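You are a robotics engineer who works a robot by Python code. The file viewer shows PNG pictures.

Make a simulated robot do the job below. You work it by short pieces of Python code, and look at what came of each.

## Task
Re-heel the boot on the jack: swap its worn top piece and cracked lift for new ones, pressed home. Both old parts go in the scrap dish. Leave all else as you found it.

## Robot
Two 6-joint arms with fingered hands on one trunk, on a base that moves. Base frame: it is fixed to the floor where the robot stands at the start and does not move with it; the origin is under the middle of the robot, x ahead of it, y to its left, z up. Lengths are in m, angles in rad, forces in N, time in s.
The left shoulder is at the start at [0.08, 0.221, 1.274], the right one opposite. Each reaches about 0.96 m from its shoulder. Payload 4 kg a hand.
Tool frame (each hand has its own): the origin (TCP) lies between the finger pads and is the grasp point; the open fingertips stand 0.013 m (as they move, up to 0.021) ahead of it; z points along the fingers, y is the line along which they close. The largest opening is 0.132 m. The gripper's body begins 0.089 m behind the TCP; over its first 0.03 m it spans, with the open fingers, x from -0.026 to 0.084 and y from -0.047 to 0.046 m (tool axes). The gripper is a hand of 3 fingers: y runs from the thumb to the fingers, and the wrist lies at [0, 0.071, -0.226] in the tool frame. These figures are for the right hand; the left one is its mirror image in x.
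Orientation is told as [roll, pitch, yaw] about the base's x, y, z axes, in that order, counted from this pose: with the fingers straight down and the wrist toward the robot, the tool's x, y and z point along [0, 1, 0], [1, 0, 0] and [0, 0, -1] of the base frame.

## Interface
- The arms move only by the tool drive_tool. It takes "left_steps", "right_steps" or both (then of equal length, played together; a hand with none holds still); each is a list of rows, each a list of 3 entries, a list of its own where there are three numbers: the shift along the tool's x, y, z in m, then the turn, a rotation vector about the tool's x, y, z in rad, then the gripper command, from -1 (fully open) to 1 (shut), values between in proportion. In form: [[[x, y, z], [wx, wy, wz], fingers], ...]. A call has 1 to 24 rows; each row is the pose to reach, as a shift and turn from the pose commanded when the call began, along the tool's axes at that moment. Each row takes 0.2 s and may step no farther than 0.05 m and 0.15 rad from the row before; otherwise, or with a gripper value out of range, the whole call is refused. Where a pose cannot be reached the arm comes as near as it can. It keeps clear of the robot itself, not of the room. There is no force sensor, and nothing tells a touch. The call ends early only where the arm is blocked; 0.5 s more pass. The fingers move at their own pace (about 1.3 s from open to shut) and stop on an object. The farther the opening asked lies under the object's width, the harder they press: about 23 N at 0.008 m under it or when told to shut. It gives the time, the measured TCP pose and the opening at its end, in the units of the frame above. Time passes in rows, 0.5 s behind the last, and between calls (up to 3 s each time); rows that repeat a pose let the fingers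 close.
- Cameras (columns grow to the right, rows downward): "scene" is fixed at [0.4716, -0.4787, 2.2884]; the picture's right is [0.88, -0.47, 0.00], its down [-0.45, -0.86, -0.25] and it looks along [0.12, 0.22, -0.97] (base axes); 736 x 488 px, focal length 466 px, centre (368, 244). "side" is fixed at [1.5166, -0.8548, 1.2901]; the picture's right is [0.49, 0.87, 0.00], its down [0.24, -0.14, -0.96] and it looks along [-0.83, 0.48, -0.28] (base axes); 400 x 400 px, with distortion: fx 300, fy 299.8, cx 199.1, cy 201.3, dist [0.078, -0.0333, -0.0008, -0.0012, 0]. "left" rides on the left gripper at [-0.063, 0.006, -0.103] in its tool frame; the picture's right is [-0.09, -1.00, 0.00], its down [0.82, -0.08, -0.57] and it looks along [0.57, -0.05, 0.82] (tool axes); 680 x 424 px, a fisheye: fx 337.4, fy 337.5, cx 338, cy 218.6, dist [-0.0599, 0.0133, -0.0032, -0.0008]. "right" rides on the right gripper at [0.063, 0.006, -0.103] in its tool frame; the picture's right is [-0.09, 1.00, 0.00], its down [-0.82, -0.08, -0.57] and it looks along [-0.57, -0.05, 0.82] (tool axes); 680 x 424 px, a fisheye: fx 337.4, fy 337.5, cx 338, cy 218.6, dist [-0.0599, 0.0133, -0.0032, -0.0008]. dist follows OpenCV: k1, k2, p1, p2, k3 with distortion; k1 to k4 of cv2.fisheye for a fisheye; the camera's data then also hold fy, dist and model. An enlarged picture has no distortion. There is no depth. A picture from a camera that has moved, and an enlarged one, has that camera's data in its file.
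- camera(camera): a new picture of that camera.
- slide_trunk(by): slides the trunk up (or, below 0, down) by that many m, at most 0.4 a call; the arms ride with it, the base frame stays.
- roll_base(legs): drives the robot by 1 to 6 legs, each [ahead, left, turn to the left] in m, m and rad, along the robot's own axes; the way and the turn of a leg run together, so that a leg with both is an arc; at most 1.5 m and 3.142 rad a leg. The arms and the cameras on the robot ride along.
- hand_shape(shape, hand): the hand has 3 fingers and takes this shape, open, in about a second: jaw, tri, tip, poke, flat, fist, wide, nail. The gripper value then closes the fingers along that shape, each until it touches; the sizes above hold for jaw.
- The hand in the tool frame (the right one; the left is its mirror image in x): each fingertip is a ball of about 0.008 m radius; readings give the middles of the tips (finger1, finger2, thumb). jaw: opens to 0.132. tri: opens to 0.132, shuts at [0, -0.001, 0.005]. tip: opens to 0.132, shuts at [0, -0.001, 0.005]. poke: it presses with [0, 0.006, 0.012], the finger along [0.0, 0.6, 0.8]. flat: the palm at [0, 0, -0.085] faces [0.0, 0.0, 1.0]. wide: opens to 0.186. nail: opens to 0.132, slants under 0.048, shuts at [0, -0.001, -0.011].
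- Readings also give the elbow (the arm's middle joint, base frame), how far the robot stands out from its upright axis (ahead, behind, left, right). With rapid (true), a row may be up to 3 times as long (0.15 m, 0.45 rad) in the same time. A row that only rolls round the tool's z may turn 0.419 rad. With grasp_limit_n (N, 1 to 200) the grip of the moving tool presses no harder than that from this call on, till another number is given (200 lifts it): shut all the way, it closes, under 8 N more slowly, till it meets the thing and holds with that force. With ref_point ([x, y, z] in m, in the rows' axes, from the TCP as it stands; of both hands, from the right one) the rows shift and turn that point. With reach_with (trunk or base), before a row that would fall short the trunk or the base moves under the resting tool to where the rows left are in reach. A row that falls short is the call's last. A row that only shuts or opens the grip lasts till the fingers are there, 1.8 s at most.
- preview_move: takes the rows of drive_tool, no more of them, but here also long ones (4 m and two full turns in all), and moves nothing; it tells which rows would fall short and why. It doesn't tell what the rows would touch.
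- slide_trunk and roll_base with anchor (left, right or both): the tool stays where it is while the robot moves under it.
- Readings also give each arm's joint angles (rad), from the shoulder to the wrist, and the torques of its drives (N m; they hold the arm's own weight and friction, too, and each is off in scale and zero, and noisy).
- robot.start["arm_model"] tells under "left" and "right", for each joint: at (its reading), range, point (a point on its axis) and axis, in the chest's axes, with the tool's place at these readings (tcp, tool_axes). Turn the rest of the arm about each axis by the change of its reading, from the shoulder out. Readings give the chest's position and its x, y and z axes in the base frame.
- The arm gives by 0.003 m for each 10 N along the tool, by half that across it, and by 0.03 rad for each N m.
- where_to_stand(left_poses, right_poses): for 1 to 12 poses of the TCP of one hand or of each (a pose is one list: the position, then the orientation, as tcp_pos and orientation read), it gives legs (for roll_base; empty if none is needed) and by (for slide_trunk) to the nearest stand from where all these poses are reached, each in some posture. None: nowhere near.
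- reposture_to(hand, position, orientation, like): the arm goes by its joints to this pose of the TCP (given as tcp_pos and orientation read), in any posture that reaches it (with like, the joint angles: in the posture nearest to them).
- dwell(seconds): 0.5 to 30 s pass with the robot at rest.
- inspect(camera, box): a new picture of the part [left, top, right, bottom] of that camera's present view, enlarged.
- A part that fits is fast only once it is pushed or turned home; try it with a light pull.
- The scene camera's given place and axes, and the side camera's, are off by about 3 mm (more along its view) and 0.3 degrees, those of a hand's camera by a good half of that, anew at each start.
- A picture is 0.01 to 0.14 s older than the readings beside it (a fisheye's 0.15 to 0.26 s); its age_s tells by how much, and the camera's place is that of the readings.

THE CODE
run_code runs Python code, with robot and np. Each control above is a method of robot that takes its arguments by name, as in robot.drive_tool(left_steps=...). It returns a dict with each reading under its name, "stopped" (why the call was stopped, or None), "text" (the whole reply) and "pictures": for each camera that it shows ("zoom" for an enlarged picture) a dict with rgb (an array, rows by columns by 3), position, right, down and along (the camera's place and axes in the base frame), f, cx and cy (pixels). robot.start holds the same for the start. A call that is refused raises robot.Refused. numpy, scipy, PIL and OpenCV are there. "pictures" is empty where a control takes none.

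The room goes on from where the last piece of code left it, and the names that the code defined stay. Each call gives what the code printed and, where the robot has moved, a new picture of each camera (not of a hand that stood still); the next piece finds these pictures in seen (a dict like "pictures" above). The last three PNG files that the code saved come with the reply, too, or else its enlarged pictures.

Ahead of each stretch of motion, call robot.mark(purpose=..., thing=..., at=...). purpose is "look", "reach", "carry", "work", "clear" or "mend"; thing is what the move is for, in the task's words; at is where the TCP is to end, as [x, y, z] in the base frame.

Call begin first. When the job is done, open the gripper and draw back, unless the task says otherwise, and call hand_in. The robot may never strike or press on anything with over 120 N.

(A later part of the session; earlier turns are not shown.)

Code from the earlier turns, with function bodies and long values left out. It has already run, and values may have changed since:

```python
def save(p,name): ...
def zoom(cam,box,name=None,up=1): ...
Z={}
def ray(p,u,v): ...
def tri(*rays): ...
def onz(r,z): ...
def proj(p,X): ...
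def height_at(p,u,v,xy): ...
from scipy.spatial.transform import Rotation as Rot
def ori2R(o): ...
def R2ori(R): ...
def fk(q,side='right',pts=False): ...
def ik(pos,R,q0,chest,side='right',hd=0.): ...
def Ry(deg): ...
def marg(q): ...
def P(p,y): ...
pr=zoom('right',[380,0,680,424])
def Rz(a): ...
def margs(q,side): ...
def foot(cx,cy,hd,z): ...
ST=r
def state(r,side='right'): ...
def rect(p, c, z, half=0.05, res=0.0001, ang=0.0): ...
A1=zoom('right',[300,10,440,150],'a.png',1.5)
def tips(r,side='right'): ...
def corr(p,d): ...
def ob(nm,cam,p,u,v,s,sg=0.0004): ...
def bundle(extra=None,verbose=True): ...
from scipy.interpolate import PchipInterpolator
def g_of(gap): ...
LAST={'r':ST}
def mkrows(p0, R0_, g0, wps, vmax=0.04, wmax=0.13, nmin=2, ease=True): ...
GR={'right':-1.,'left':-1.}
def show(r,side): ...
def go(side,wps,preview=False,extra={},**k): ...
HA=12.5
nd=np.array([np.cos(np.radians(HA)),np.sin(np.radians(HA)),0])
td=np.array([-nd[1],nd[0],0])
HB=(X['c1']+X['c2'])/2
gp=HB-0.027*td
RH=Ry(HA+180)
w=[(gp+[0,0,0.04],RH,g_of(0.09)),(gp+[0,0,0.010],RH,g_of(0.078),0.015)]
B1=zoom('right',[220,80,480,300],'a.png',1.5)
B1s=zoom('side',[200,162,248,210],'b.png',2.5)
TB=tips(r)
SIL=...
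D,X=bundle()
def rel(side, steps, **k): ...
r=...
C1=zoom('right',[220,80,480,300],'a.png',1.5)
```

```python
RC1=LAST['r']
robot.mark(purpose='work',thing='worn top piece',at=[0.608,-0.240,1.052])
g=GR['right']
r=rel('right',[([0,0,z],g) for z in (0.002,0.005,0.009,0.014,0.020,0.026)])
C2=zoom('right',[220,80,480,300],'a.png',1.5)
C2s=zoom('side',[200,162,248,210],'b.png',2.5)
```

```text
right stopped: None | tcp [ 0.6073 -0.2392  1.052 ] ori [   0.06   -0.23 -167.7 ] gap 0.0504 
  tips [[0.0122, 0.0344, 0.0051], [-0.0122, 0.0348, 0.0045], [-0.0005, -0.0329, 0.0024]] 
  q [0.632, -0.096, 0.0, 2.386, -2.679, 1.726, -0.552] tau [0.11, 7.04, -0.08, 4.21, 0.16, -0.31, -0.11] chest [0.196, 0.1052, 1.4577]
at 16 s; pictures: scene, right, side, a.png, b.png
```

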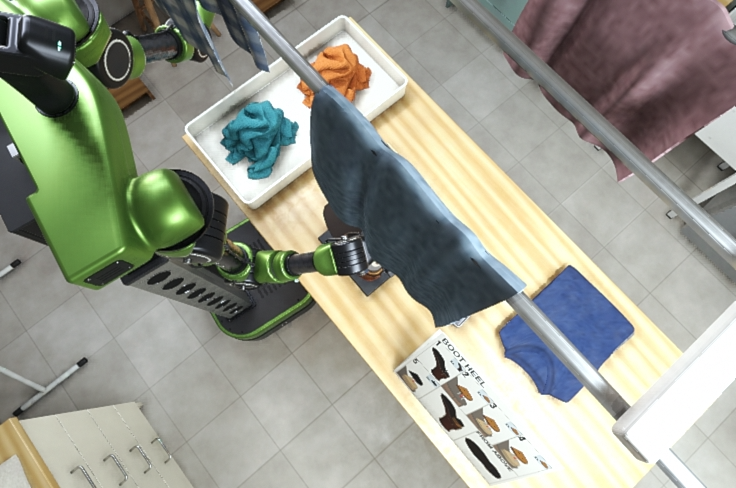

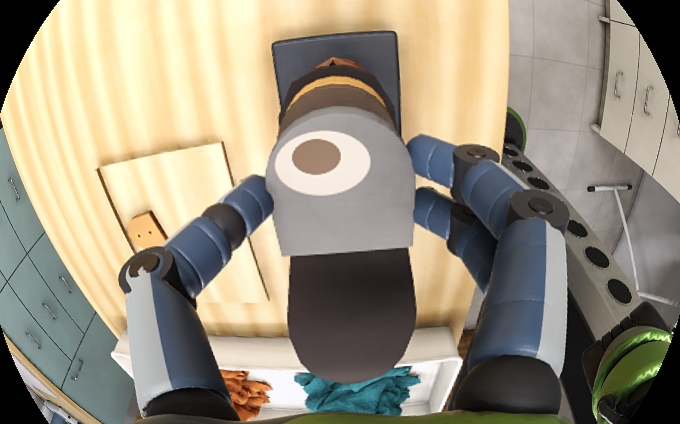

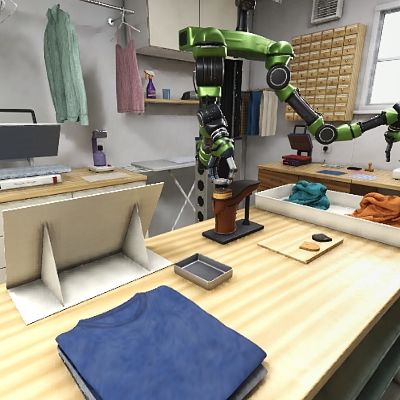

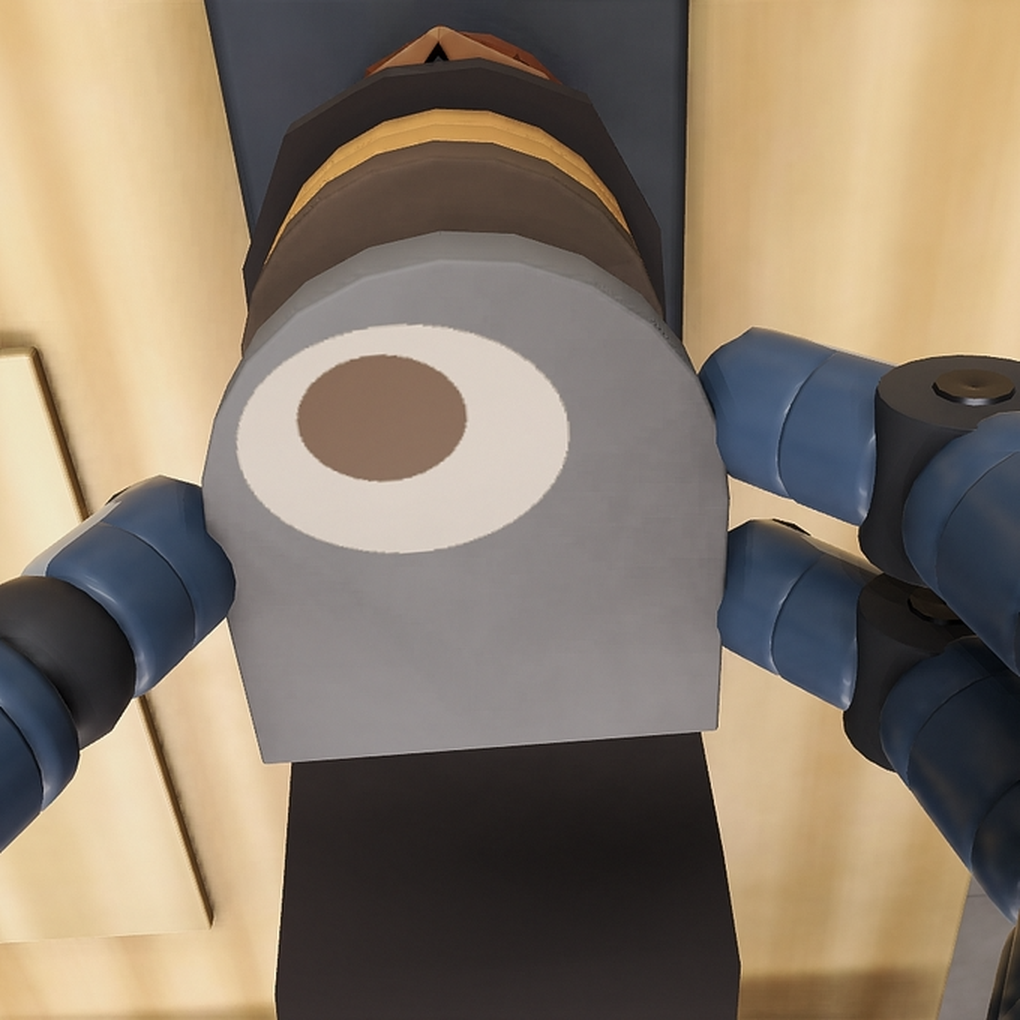

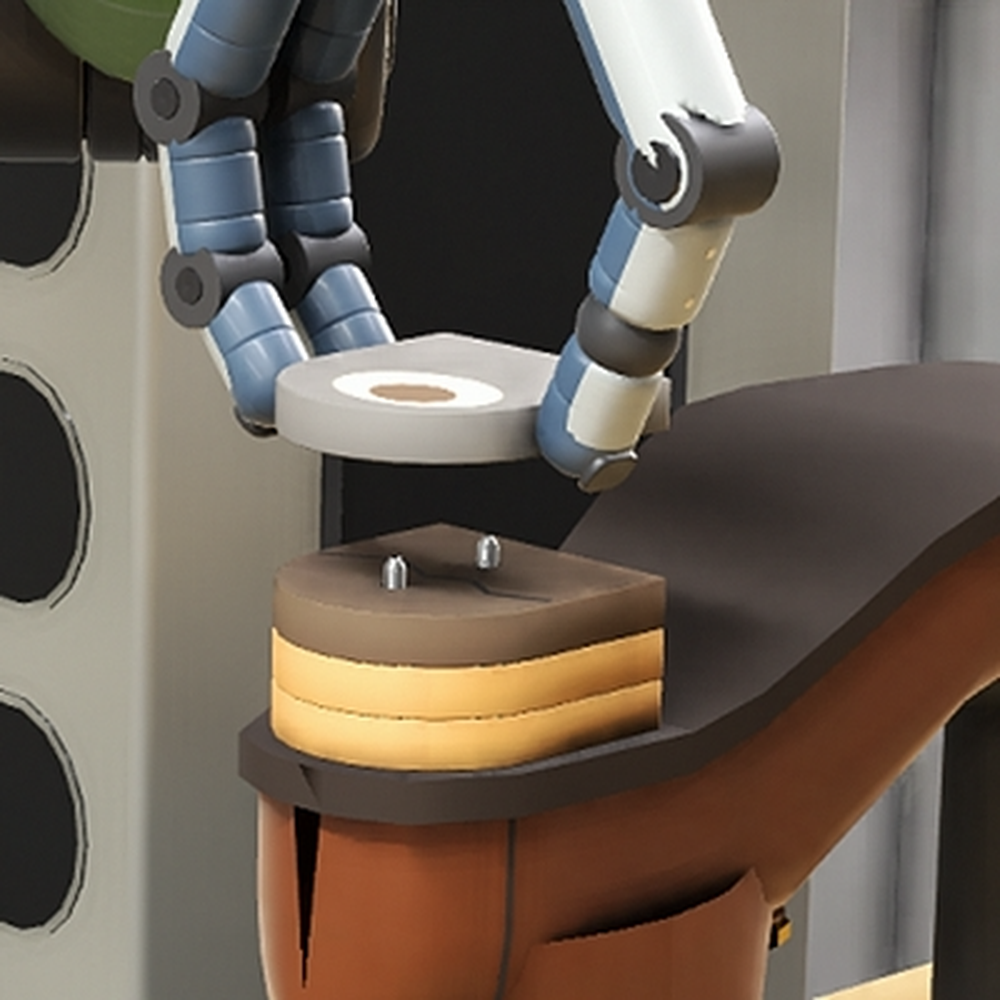

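```python
ob('c1','right',C1,717,730,1.5,0.0008); ob('c2','right',C1,265,763,1.5,0.0008)
def cs(p): return corr(p,D['side'])
def cc(p): return corr(p,D['scene'])
def cr(p): return corr(p,D['right'])
K1=zoom('scene',[395,325,505,420]); K2=zoom('side',[120,170,200,280],'a.png',2)
dc=tri(ray(cc(Z['sc_wide']),815/1.5,672/1.5),ray(cs(Z['sd_dish']),90/2,340/2)); print(dc)
DC=np.array([onz(ray(cs(Z['sd_dish']),uv[0]/2,uv[1]/2),dc[0][2]) for uv in [(90,340),(325,234),(677,383),(437,520)]]); print(DC,DC.mean(0))
print('dish heading',np.degrees(np.arctan2(*(DC[2]-DC[1]+DC[3]-DC[0])[[1,0]])))
print('floor',height_at(cs(Z['sd_dish']),437/2,610/2,DC[3][:2]))
print('card base',onz(ray(cc(K1),472/1.5,30/1.5),0.822),onz(ray(cc(K1),118/1.5,352/1.5),0.822))
```

```text
(array([ 0.7592, -0.51  ,  0.8489]), [0.0006085833352485872, 0.0006085833352485267])
[[ 0.759  -0.5106  0.8489]
 [ 0.7311 -0.4127  0.8489]
 [ 0.869  -0.3704  0.8489]
 [ 0.8985 -0.4717  0.8489]] [ 0.8144 -0.4413  0.8489]
dish heading 16.314573019373654
floor [ 0.8987 -0.4715  0.821 ]
card base [ 0.7127 -0.4895  0.822 ] [ 0.5268 -0.5329  0.822 ]
at 16 s; pictures: a.png
```

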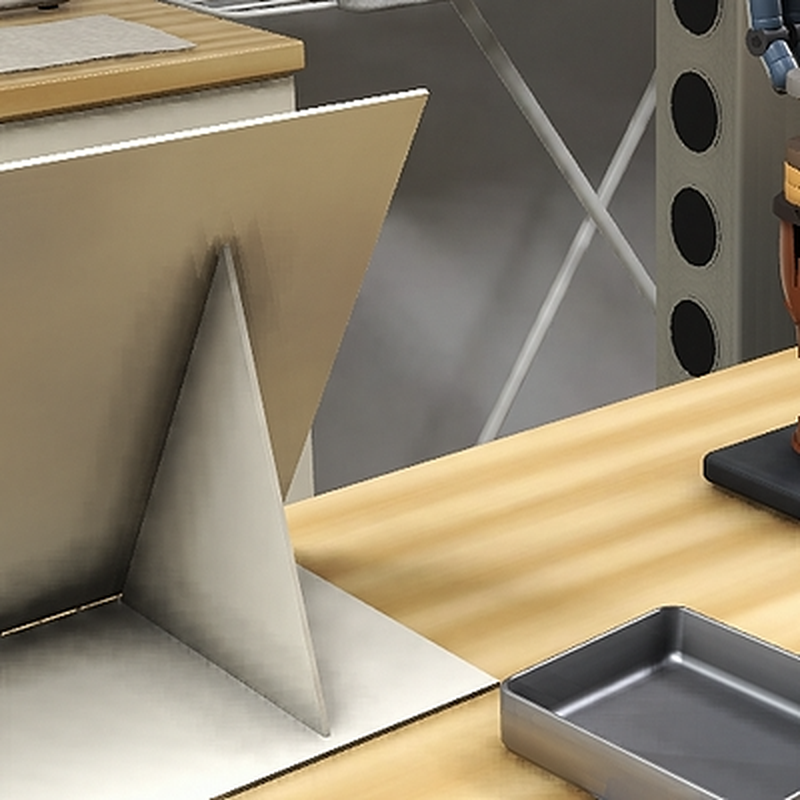

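```python
cardtop=tri(ray(cc(K1),498/1.5,55/1.5),ray(cs(K2),428/2,91/2)); print(cardtop)
CT=cardtop[0]; CB=np.array([0.5268,-0.5329,0.822]); CE=CT+np.array([0.23,-0.97,0])*0.3
def chest(r): 
    ax=np.array(r['chest axes']); return np.array(r['chest position']),np.arctan2(ax[0,1],ax[0,0])
def armpts(pos,R,q0,side='right',dz=0):
    ch,hd=chest(LAST['r']); ch=ch+[0,0,dz]
    q,e=ik(pos,R,q0,ch,side,hd); Pn=fk(q,side,pts=True)[2]@Rz(hd).T+ch
    return q,e,Pn
def segd(a,b,c,d):
    t=np.linspace(0,1,40)[:,None]; A=a+(b-a)*t; B=c+(d-c)*t
    return np.linalg.norm(A[:,None]-B[None],axis=-1).min()
qn=LAST['r']['right_joint angles']
for pos in ([0.8144,-0.4413,0.838],[0.8144,-0.4413,0.90],[0.825,-0.432,0.838]):
  for yaw in (196,180,165,150,210):
    q,e,Pn=armpts(pos,Ry(yaw),qn)
    print(pos,yaw,q.round(2),round(e,4),'wrist',Pn[5].round(3),'clear',round(min(segd(Pn[4],Pn[5],CT,CB),segd(Pn[4],Pn[5],CT,CE),segd(Pn[5],Pn[6],CT,CB)),3))
```

```text
(array([ 0.673 , -0.4985,  1.0845]), [5.3548918722445284e-05, 5.354891872256694e-05])
[0.8144, -0.4413, 0.838] 196 [ 0.75  0.62  0.    0.73 -2.48  1.   -1.21] 0.0 wrist [ 0.746 -0.461  1.064] clear 0.076
[0.8144, -0.4413, 0.838] 180 [ 0.73  0.55  0.    0.84 -2.62  0.88 -0.87] 0.0 wrist [ 0.744 -0.441  1.064] clear 0.09
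[0.8144, -0.4413, 0.838] 165 [ 0.7   0.52  0.    0.9  -2.83  0.78 -0.5 ] 0.0 wrist [ 0.746 -0.423  1.064] clear 0.105
[0.8144, -0.4413, 0.838] 150 [ 0.73  0.52  0.    0.87 -2.86  0.7  -0.29] 0.0353 wrist [ 0.736 -0.435  1.054] clear 0.093
[0.8144, -0.4413, 0.838] 210 [ 0.77  0.71  0.    0.57 -2.41  1.11 -1.48] 0.0 wrist [ 0.753 -0.477  1.064] clear 0.067
[0.8144, -0.4413, 0.9] 196 [ 0.75  0.56  0.    1.01 -2.55  1.19 -1.06] 0.0 wrist [ 0.746 -0.461  1.126] clear 0.085
[0.8144, -0.4413, 0.9] 180 [ 0.73  0.51  0.    1.1  -2.69  1.06 -0.75] 0.0 wrist [ 0.744 -0.441  1.126] clear 0.097
[0.8144, -0.4413, 0.9] 165 [ 0.7   0.48  0.    1.14 -2.86  0.98 -0.43] 0.0032 wrist [ 0.744 -0.426  1.125] clear 0.108
[0.8144, -0.4413, 0.9] 150 [ 0.74  0.47  0.    1.13 -2.86  0.92 -0.26] 0.0443 wrist [ 0.729 -0.441  1.116] clear 0.085
[0.8144, -0.4413, 0.9] 210 [ 0.77  0.62  0.    0.92 -2.48  1.31 -1.3 ] 0.0 wrist [ 0.753 -0.477  1.126] clear 0.08
[0.825, -0.432, 0.838] 196 [ 0.73  0.63  0.    0.7  -2.48  0.98 -1.19] 0.0 wrist [ 0.757 -0.451  1.064] clear 0.089
[0.825, -0.432, 0.838] 180 [ 0.7   0.57  0.    0.82 -2.63  0.85 -0.85] 0.0 wrist [ 0.754 -0.432  1.064] clear 0.102
[0.825, -0.432, 0.838] 165 [ 0.67  0.53  0.    0.88 -2.85  0.76 -0.47] 0.0 wrist [ 0.757 -0.414  1.064] clear 0.118
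[0.825, -0.432, 0.838] 150 [ 0.71  0.54  0.    0.83 -2.86  0.68 -0.28] 0.0382 wrist [ 0.746 -0.428  1.053] clear 0.103
[0.825, -0.432, 0.838] 210 [ 0.74  0.73  0.    0.54 -2.41  1.08 -1.47] 0.0 wrist [ 0.764 -0.467  1.064] clear 0.08
at 16 s; pictures: none, as the robot has not moved
```

```python
g=GR['right']; DP=np.array([0.817,-0.435,0.842]); RD=Ry(182)
w=[([0.66,-0.285,1.06],Ry(190),g),([0.775,-0.39,0.99],Ry(184),g),(DP+[0,0,0.05],RD,g),(DP,RD,g,0.02)]
rows=go('right',w,preview=True)
p,R=state(LAST['r']); q=qn
for row in rows:
    q,e,Pn=armpts(p+R@row[0],R@Rot.from_rotvec(row[1]).as_matrix(),q)
    print((p+R@row[0]).round(3),q.round(2),round(e,4),'card',round(segd(Pn[4],Pn[5],CT,CB),3),'forearm z',Pn[4].round(2))
robot.mark(purpose='carry',thing='worn top piece',at=DP.tolist())
r=go('right',w)
E1=zoom('right',[140,20,560,400],'a.png',1.5)
E1s=zoom('side',[160,215,250,305],'b.png',2.5)
```

```text
13 every row is in reach
right fingertips at the last pose, as now bent (base frame): [[0.786, -0.449, 0.838], [0.784, -0.425, 0.838], [0.853, -0.434, 0.84]]
[ 0.623 -0.253  1.056] [ 0.63 -0.03  0.    2.33 -2.69  1.73 -0.54] 0.0 card 0.327 forearm z [ 0.41 -0.18  1.13]
[ 0.652 -0.278  1.06 ] [ 0.65  0.06  0.    2.24 -2.69  1.73 -0.54] 0.0 card 0.303 forearm z [ 0.44 -0.2   1.13]
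[ 0.679 -0.302  1.057] [ 0.66  0.14  0.    2.13 -2.7   1.7  -0.54] 0.0 card 0.279 forearm z [ 0.46 -0.22  1.13]
[ 0.708 -0.327  1.046] [ 0.67  0.21  0.    1.99 -2.71  1.64 -0.56] 0.0 card 0.25 forearm z [ 0.48 -0.23  1.13]
[ 0.735 -0.352  1.029] [ 0.68  0.27  0.    1.85 -2.72  1.55 -0.58] 0.0 card 0.219 forearm z [ 0.5  -0.25  1.13]
[ 0.759 -0.374  1.008] [ 0.69  0.33  0.    1.7  -2.72  1.47 -0.61] 0.0 card 0.19 forearm z [ 0.52 -0.26  1.13]
[ 0.778 -0.394  0.986] [ 0.7   0.38  0.    1.56 -2.72  1.38 -0.64] 0.0 card 0.164 forearm z [ 0.53 -0.27  1.13]
[ 0.797 -0.413  0.954] [ 0.71  0.43  0.    1.39 -2.71  1.26 -0.68] 0.0 card 0.135 forearm z [ 0.54 -0.29  1.12]
[ 0.812 -0.429  0.918] [ 0.72  0.49  0.    1.19 -2.69  1.14 -0.74] 0.0 card 0.11 forearm z [ 0.55 -0.3   1.12]
[ 0.817 -0.435  0.889] [ 0.72  0.52  0.    1.06 -2.67  1.04 -0.79] 0.0 card 0.097 forearm z [ 0.56 -0.3   1.11]
[ 0.817 -0.435  0.867] [ 0.72  0.53  0.    0.98 -2.65  0.98 -0.83] 0.0 card 0.093 forearm z [ 0.56 -0.3   1.11]
[ 0.817 -0.435  0.849] [ 0.72  0.54  0.    0.9  -2.63  0.93 -0.87] 0.0 card 0.093 forearm z [ 0.56 -0.3   1.1 ]
[ 0.817 -0.435  0.842] [ 0.72  0.55  0.    0.86 -2.62  0.9  -0.89] 0.0 card 0.093 forearm z [ 0.56 -0.3   1.1 ]
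right stopped: None | tcp [ 0.8204 -0.4351  0.8438] ori [  -0.17    0.06 -177.9 ] gap 0.0504 
  tips [[0.0122, 0.0344, 0.0051], [-0.0122, 0.0348, 0.0045], [0.0006, -0.0322, 0.0029]] 
  q [0.717, 0.543, 0.0, 0.885, -2.611, 0.911, -0.881] tau [0.58, 19.67, -0.09, 4.45, 0.22, -0.46, -0.28] chest [0.197, 0.1041, 1.4581]
at 20 s; pictures: scene, right, side, a.png, b.png
```

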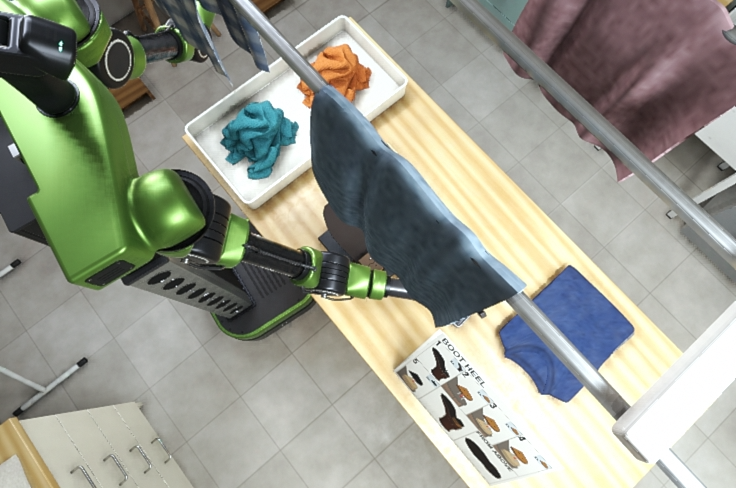

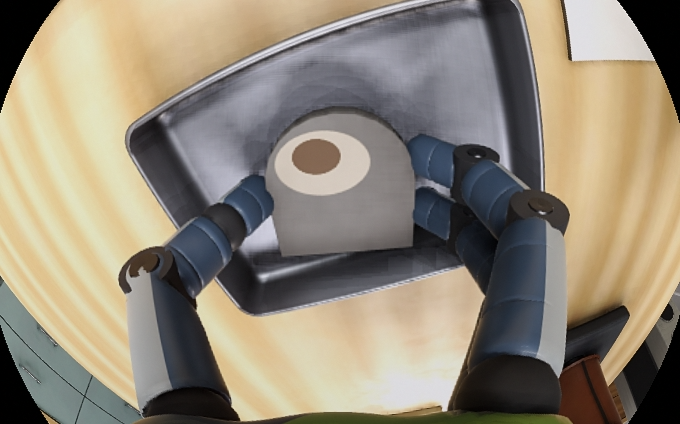

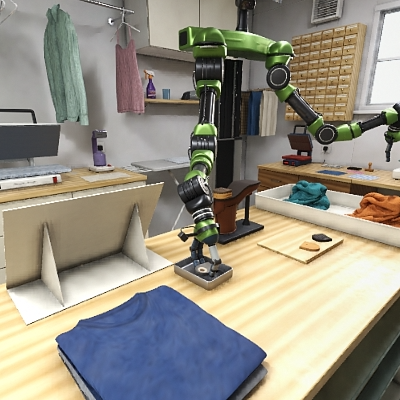

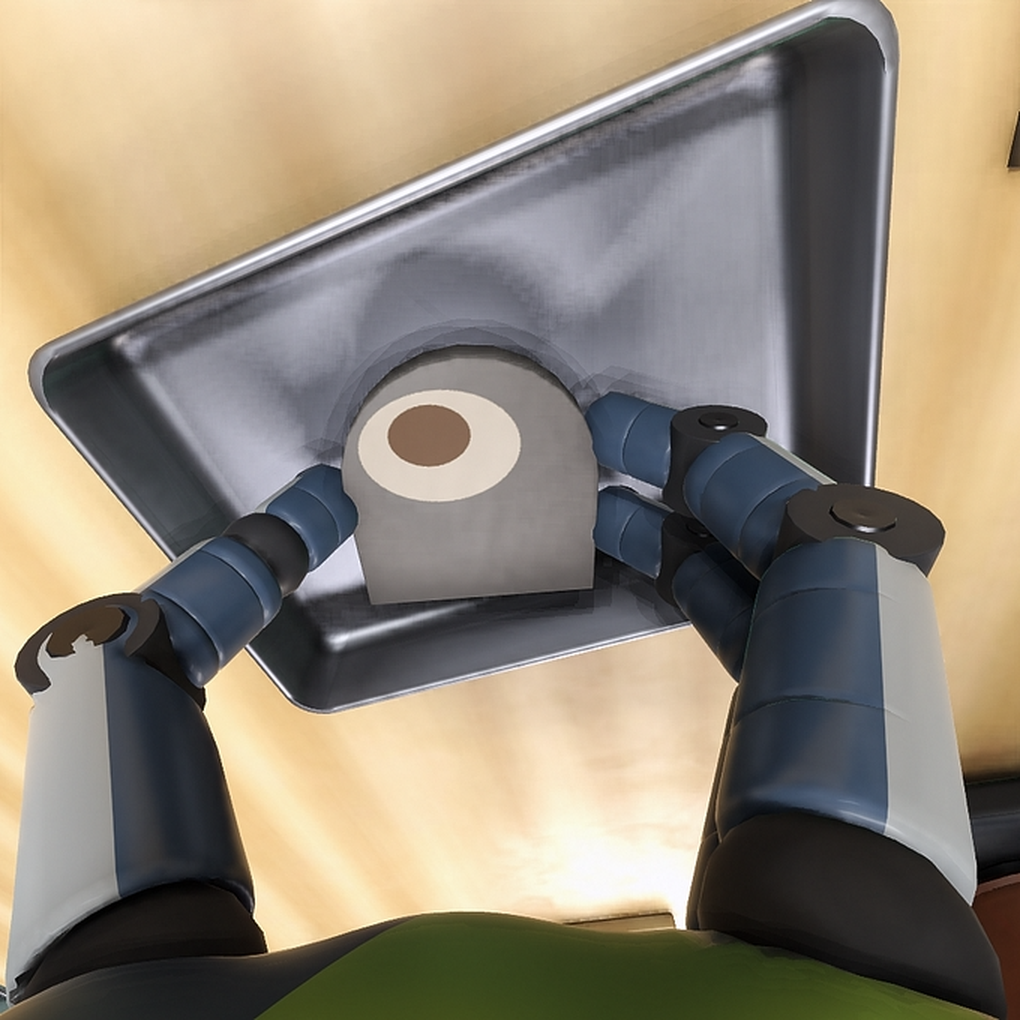

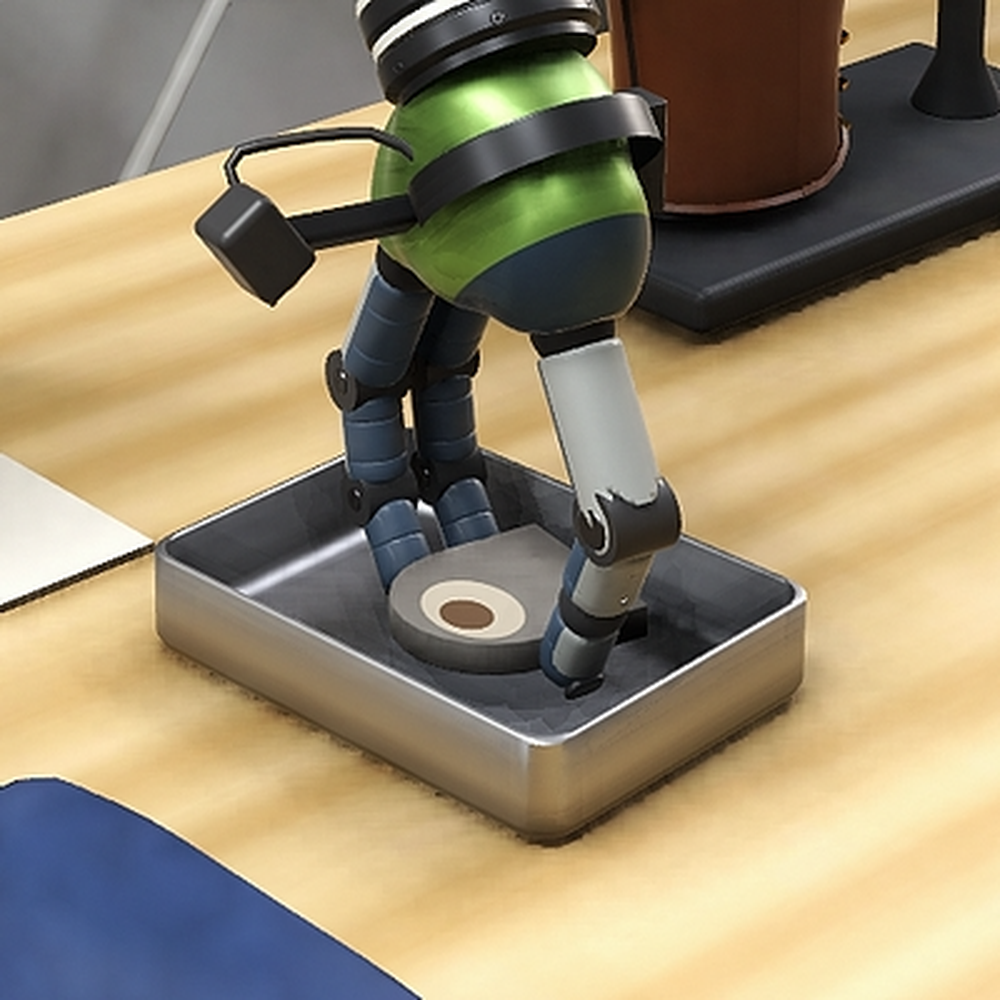

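```python
robot.mark(purpose='clear',thing='worn top piece',at=[0.819,-0.435,0.841])
r=rel('right',[([-0.002,0,-0.003],GR['right']),([-0.002,0,-0.003],g_of(0.066))])
HB=(X['c1']+X['c2'])/2
gp2=HB-0.0265*td+[0,0,-0.0096]; print(gp2)
g=g_of(0.066); g2=g_of(0.078)
w=[(DP+[0,0,0.05],RD,g,0.025),([0.775,-0.39,0.99],Ry(184),g2),([0.665,-0.29,1.062],Ry(190),g2),(gp2+[0,0,0.032],RH,g2,0.03),(gp2+[0,0,0.004],RH,g2,0.014)]
robot.mark(purpose='reach',thing='cracked lift',at=gp2.tolist())
r=go('right',w)
G1=zoom('right',[220,80,480,300],'a.png',1.5); RG1=r
G1s=zoom('side',[200,162,248,210],'b.png',2.5)
zoom('side',[165,235,245,305],'c.png',2)
```

```text
right stopped: None | tcp [ 0.8176 -0.4348  0.8414] ori [  -0.17    0.17 -178.02] gap 0.0649 
  tips [[0.0114, 0.0408, 0.0051], [-0.0122, 0.0415, 0.0047], [-0.0004, -0.0422, 0.0043]] 
  q [0.721, 0.538, 0.0, 0.885, -2.608, 0.909, -0.888] tau [0.0, 19.64, -0.01, 4.81, 0.14, -0.31, -0.21] chest [0.197, 0.1041, 1.4581]
[ 0.6076 -0.2399  1.0167]
right stopped: None | tcp [ 0.6058 -0.2418  1.0201] ori [   0.23   -0.29 -167.36] gap 0.076 
  tips [[0.012, 0.0469, 0.0051], [-0.0115, 0.047, 0.0046], [-0.0004, -0.0468, 0.0035]] 
  q [0.635, -0.148, 0.0, 2.328, -2.683, 1.63, -0.606] tau [0.12, 6.46, 0.02, 4.07, 0.21, -0.47, -0.16] chest [0.1963, 0.1043, 1.4577]
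at 25 s; pictures: scene, right, side, a.png, b.png, c.png
```

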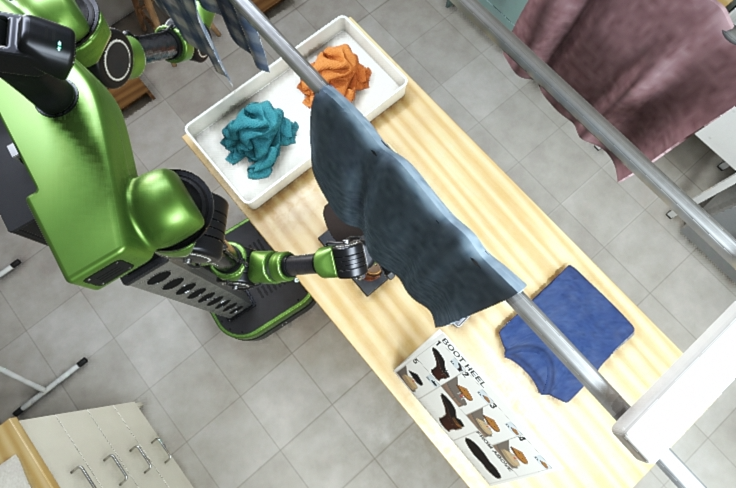

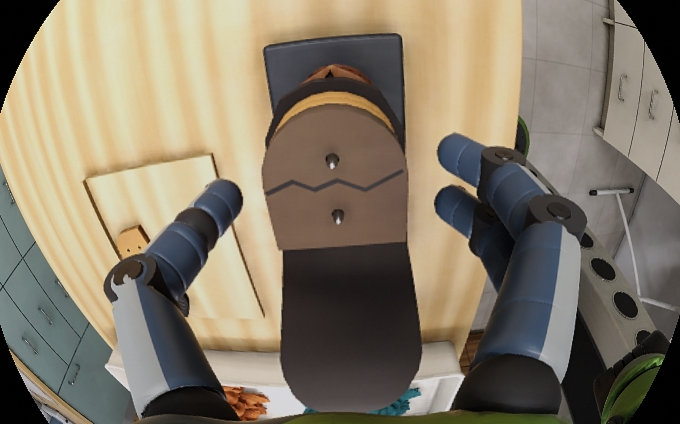

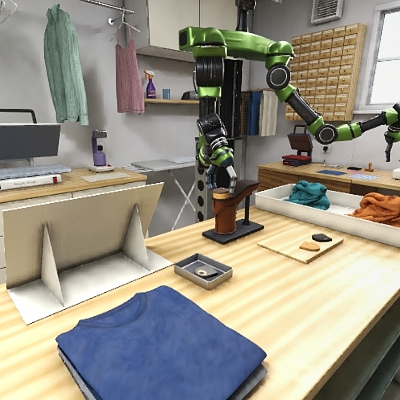

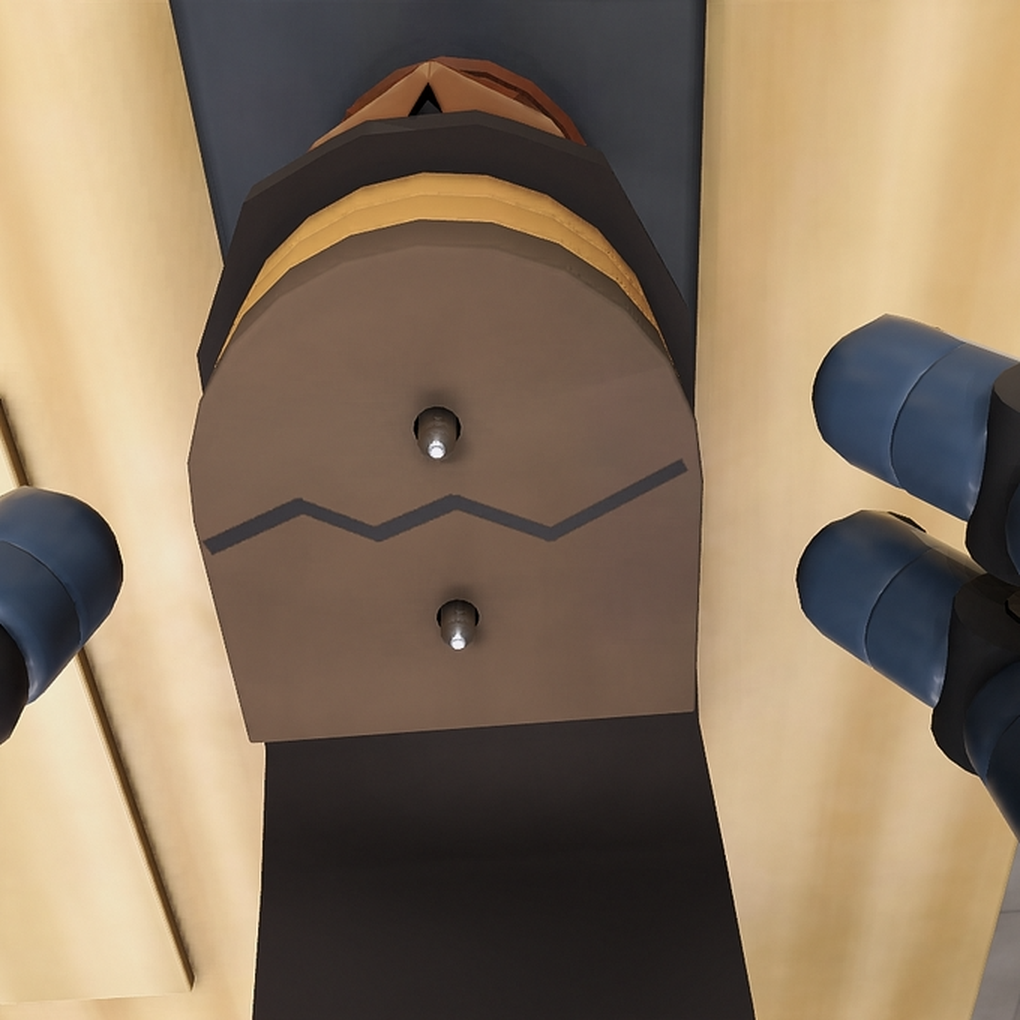

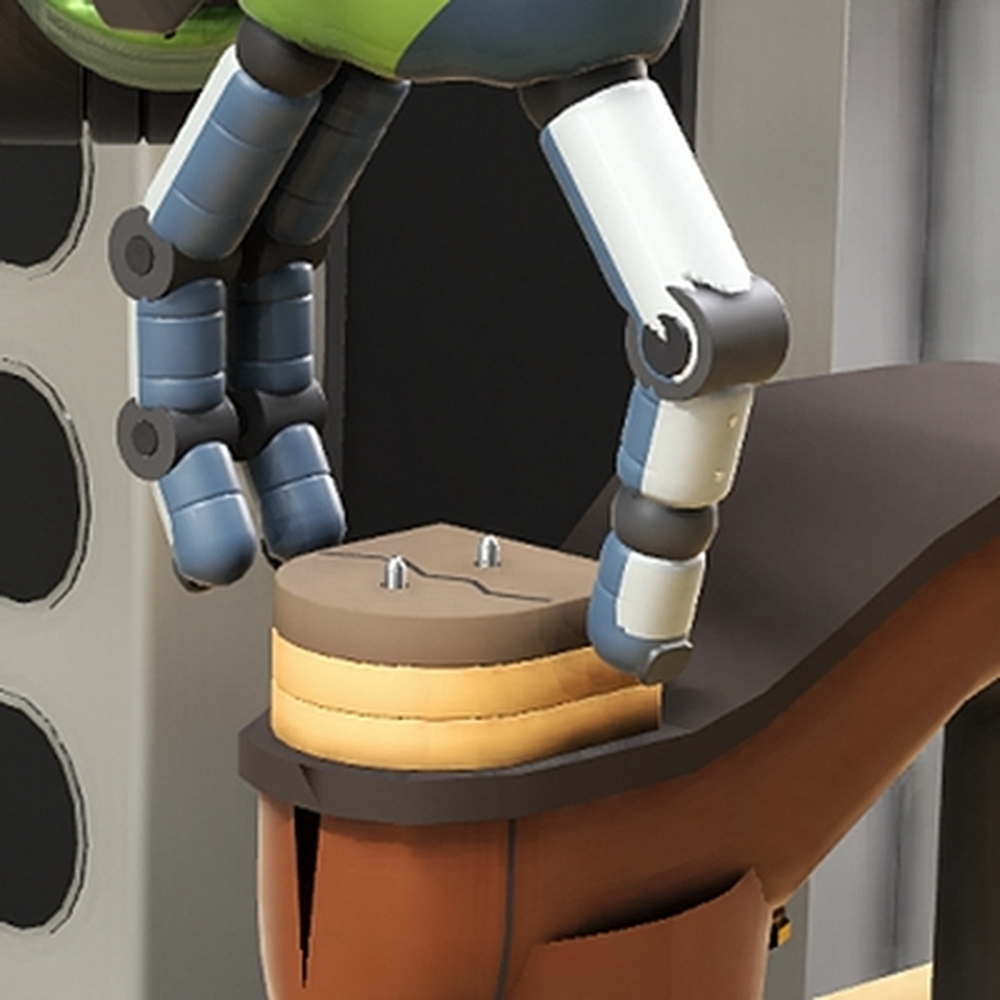

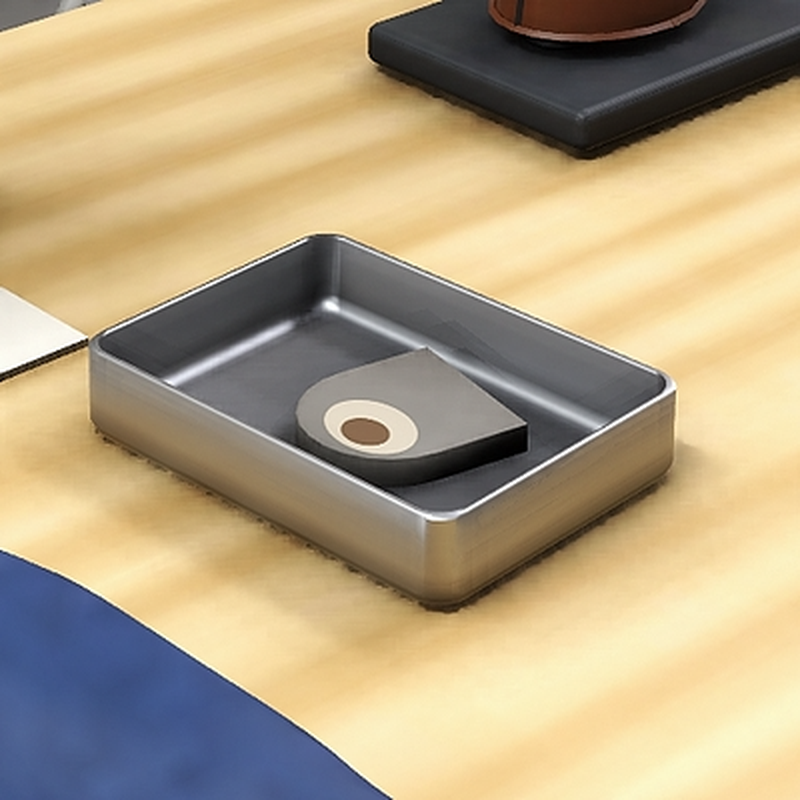

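```python
W=0.0555
def corners(p,uv1,uv2,W=W):
    r1,r2=ray(p,*uv1),ray(p,*uv2)
    z0=p['position'][2]; a,b=onz(r1,z0-0.1),onz(r2,z0-0.1); z=z0-0.1*W/np.linalg.norm(a-b)
    return onz(r1,z),onz(r2,z)
def intool(r,P_,side='right'):
    p,R=state(r,side); return (np.array(P_)-p)@R
a,b=corners(cr(C1),(717/1.5,730/1.5),(265/1.5,763/1.5)); print('old top in grip',intool(RC1,[a,b,(a+b)/2]))
a,b=corners(cr(G1),(694/1.5,711/1.5),(250/1.5,742/1.5)); print('lift now',intool(RG1,[a,b,(a+b)/2]),a,b)
for uv in [(437,429),(458,620)]:
    h=onz(ray(cr(G1),uv[0]/1.5,uv[1]/1.5),a[2]); print('hole',h,(h-(a+b)/2)@nd,(h-(a+b)/2)@td)
```

```text
old top in grip [[-0.0285  0.0299  0.0001]
 [-0.0283 -0.0256 -0.0002]
 [-0.0284  0.0022 -0.    ]]
lift now [[-0.0278  0.0242  0.0038]
 [-0.0273 -0.0313  0.0035]
 [-0.0275 -0.0035  0.0036]] [ 0.5761 -0.22    1.0163] [ 0.6303 -0.2084  1.0163]
hole [ 0.6118 -0.2537  1.0163] -0.00019301235857792983 -0.040470478380867286
hole [ 0.6066 -0.23    1.0163] -6.795983477994911e-05 -0.01617337051254224
at 25 s; pictures: none, as the robot has not moved
```

```python
def mount(p,r,side='right'):
    t,R=state(r,side); B=np.array([p['right'],p['down'],p['along']]).T
    return R.T@(p['position']-t),R.T@B
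for nm,p,rr in [('pr',pr,robot.start),('A1',A1,ST),('C1',C1,RC1),('G1',G1,RG1)]:
    m,B=mount(p,rr); print(nm,m,Rot.from_matrix(B).as_rotvec())
for nm,p,u1,u2 in [('A1',A1,(751,923),(193,926)),('B1',B1,(697,672),(269,703)),('C1',C1,(717,730),(265,763)),('G1',G1,(694,711),(250,742))]:
    a,b=corners(cr(p),np.array(u1)/1.5,np.array(u2)/1.5); print(nm,(a+b)/2,np.degrees(np.arctan2(*(b-a)[[1,0]])),p['position'])
```

```text
pr [ 0.0635  0.0052 -0.1023] [-0.4633 -0.5074  1.6067]
A1 [ 0.065   0.0043 -0.1031] [-0.4615 -0.509   1.6059]
C1 [ 0.0635  0.0058 -0.1024] [-0.463  -0.5077  1.6056]
G1 [ 0.0638  0.0026 -0.102 ] [-0.4621 -0.5094  1.6072]
A1 [ 0.6022 -0.215   1.0269] 12.266116668803138 [ 0.6344 -0.2745  1.1975]
B1 [ 0.6016 -0.2126  1.0259] 12.067617921312719 [ 0.6174 -0.302   1.1388]
C1 [ 0.6012 -0.2131  1.0263] 12.213226304657669 [ 0.6179 -0.3036  1.1286]
G1 [ 0.6032 -0.2142  1.0163] 12.077775655452486 [ 0.6176 -0.3041  1.1224]
at 25 s; pictures: none, as the robot has not moved
```

```python
print(RG1['pictures'].keys())
MT={}
for s_ in ('right','left'):
    MT[s_]=mount(robot.start['pictures'][s_],robot.start,s_); print(MT[s_][0],Rot.from_matrix(MT[s_][1]).as_rotvec())
if 'right' in RG1['pictures']: print(mount(RG1['pictures']['right'],RG1)[0])
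def toolpose(p,side='right'):
    B=np.array([p['right'],p['down'],p['along']]).T; R=B@MT[side][1].T
    U,_,Vt=np.linalg.svd(R); R=U@Vt
    return p['position']-R@MT[side][0],R
def tl(p,P_,side='right'):
    t,R=toolpose(p,side); return (np.array(P_)-t)@R
for nm,p,u1,u2 in [('C1',C1,(717,730),(265,763)),('C2',C2,(718,730),(266,763)),('G1',G1,(694,711),(250,742))]:
    a,b=corners(cr(p),np.array(u1)/1.5,np.array(u2)/1.5); print(nm,tl(p,(a+b)/2),toolpose(p)[0])
```

```text
dict_keys([])
[ 0.0635  0.0052 -0.1023] [-0.4633 -0.5074  1.6067]
[-0.0609  0.0062 -0.1012] [-0.4614  0.507  -1.6039]
C1 [-0.0284  0.0016  0.0001] [ 0.6088 -0.2405  1.0263]
C2 [-0.0284  0.0017  0.0001] [ 0.6087 -0.2395  1.0536]
G1 [-0.0278 -0.0007  0.0034] [ 0.6086 -0.2414  1.0198]
at 25 s; pictures: none, as the robot has not moved
```

```python
s=0.002*nd+0.001*td+[0,0,-0.0033]
robot.mark(purpose='reach',thing='cracked lift',at=[0.609,-0.240,1.0165])
r=rel('right',[(s,g_of(0.068)),(s,g_of(0.068)),(s,g_of(0.044))])
H1=zoom('right',[220,80,480,300],'a.png',1.5); RH1=r
H1s=zoom('side',[200,162,248,210],'b.png',2.5)
print(toolpose(H1)[0])
```

```text
right stopped: None | tcp [ 0.6102 -0.2398  1.0154] ori [   0.23   -0.29 -167.36] gap 0.0504 
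  tips [[0.0118, 0.0326, 0.0047], [-0.0118, 0.0336, 0.0048], [-0.0006, -0.0333, 0.0034]] 
  q [0.628, -0.152, 0.0, 2.32, -2.686, 1.616, -0.607] tau [0.11, 5.49, -0.24, 4.62, 0.21, -0.49, -0.23] chest [0.1963, 0.1043, 1.4577]
[ 0.6099 -0.2404  1.0163]
at 27 s; pictures: scene, right, side, a.png, b.png
```

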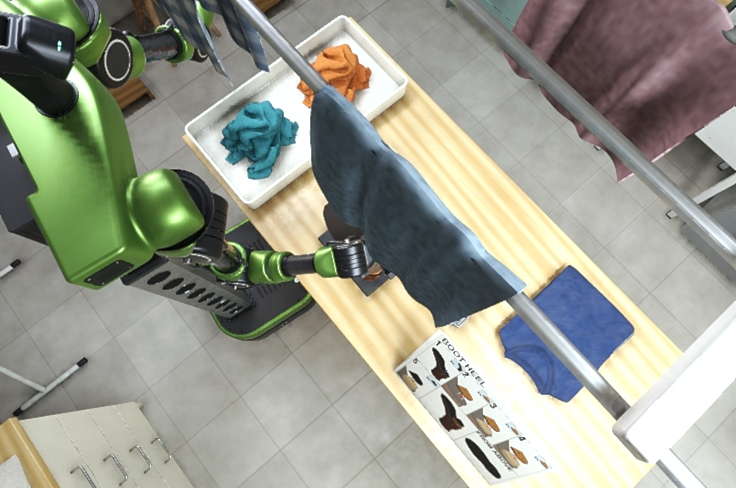

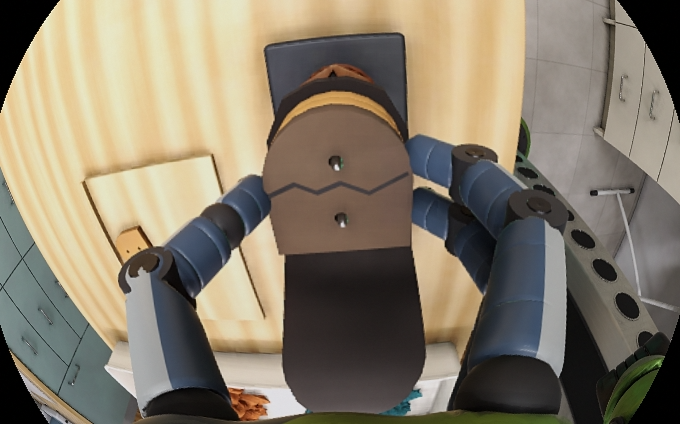

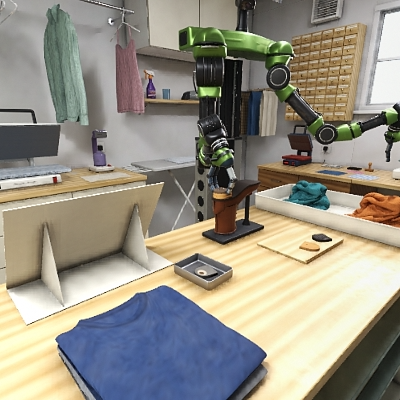

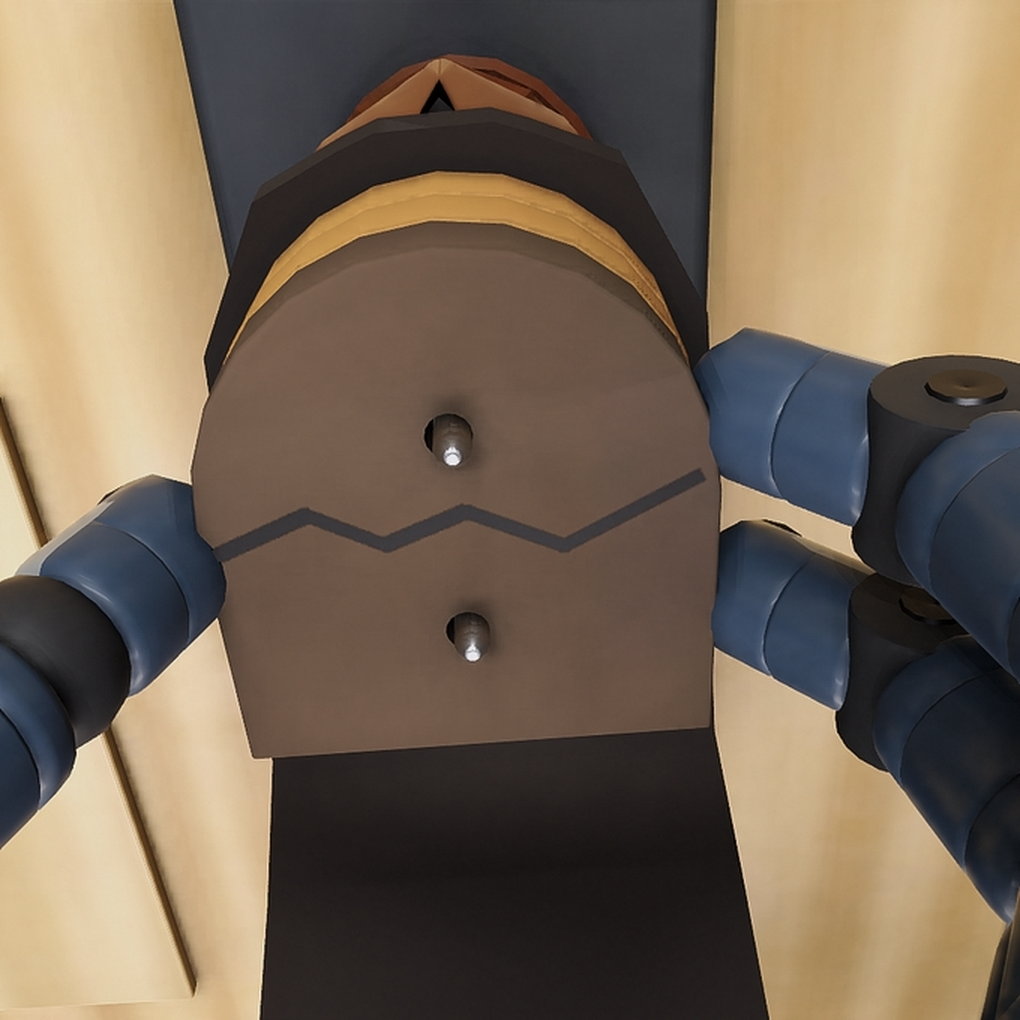

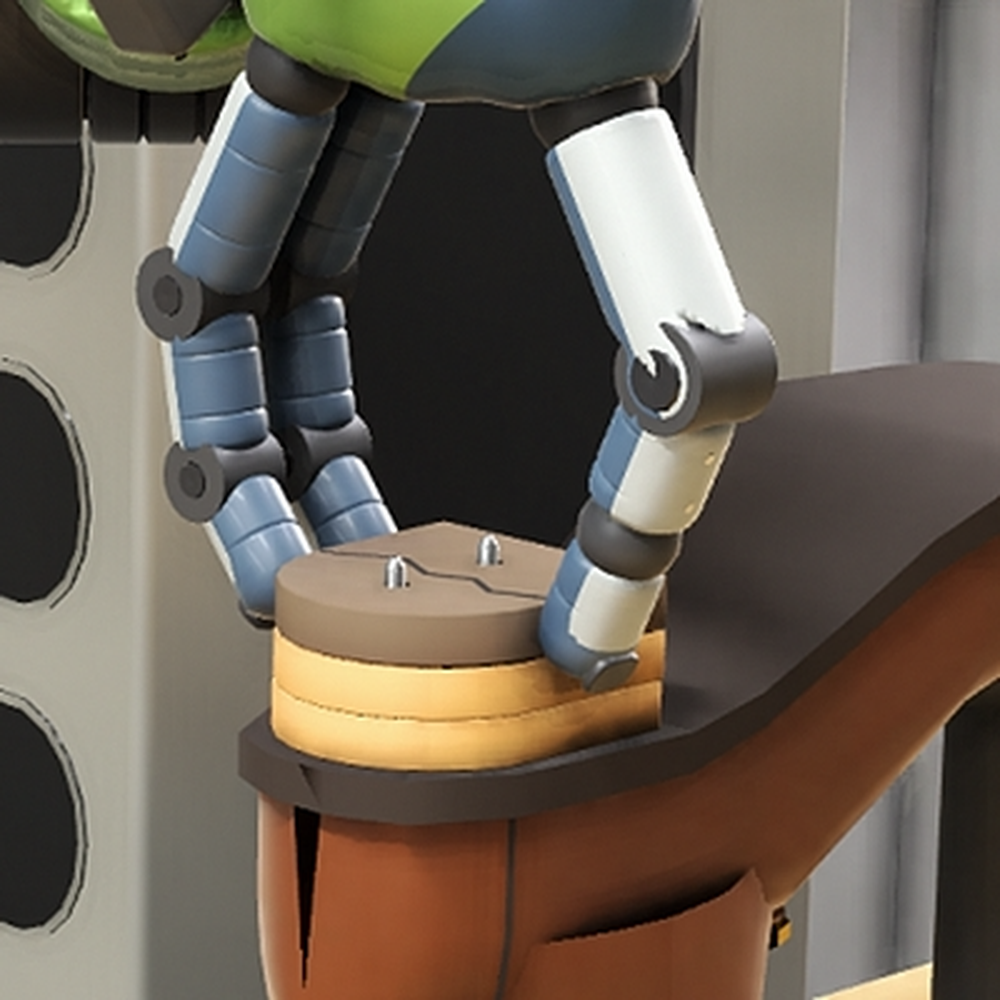

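```python
robot.mark(purpose='work',thing='cracked lift',at=[0.609,-0.240,1.046])
g=GR['right']
r=rel('right',[(-0.0006*nd+[0,0,z],g) for z in (0.002,0.005,0.009,0.014,0.019,0.025,0.030)])
H2=zoom('right',[220,80,480,300],'a.png',1.5); RH2=r
H2s=zoom('side',[200,162,248,210],'b.png',2.5)
print(toolpose(H2)[0])
```

```text
right stopped: None | tcp [ 0.6081 -0.238   1.0455] ori [   0.23   -0.29 -167.36] gap 0.0509 
  tips [[0.0118, 0.0326, 0.0047], [-0.0118, 0.0328, 0.0043], [0.0004, -0.0338, 0.0033]] 
  q [0.627, -0.106, 0.0, 2.375, -2.683, 1.707, -0.56] tau [0.51, 6.4, -0.24, 3.85, 0.16, -0.37, -0.16] chest [0.1963, 0.1042, 1.4577]
[ 0.6084 -0.2399  1.046 ]
at 29 s; pictures: scene, right, side, a.png, b.png
```

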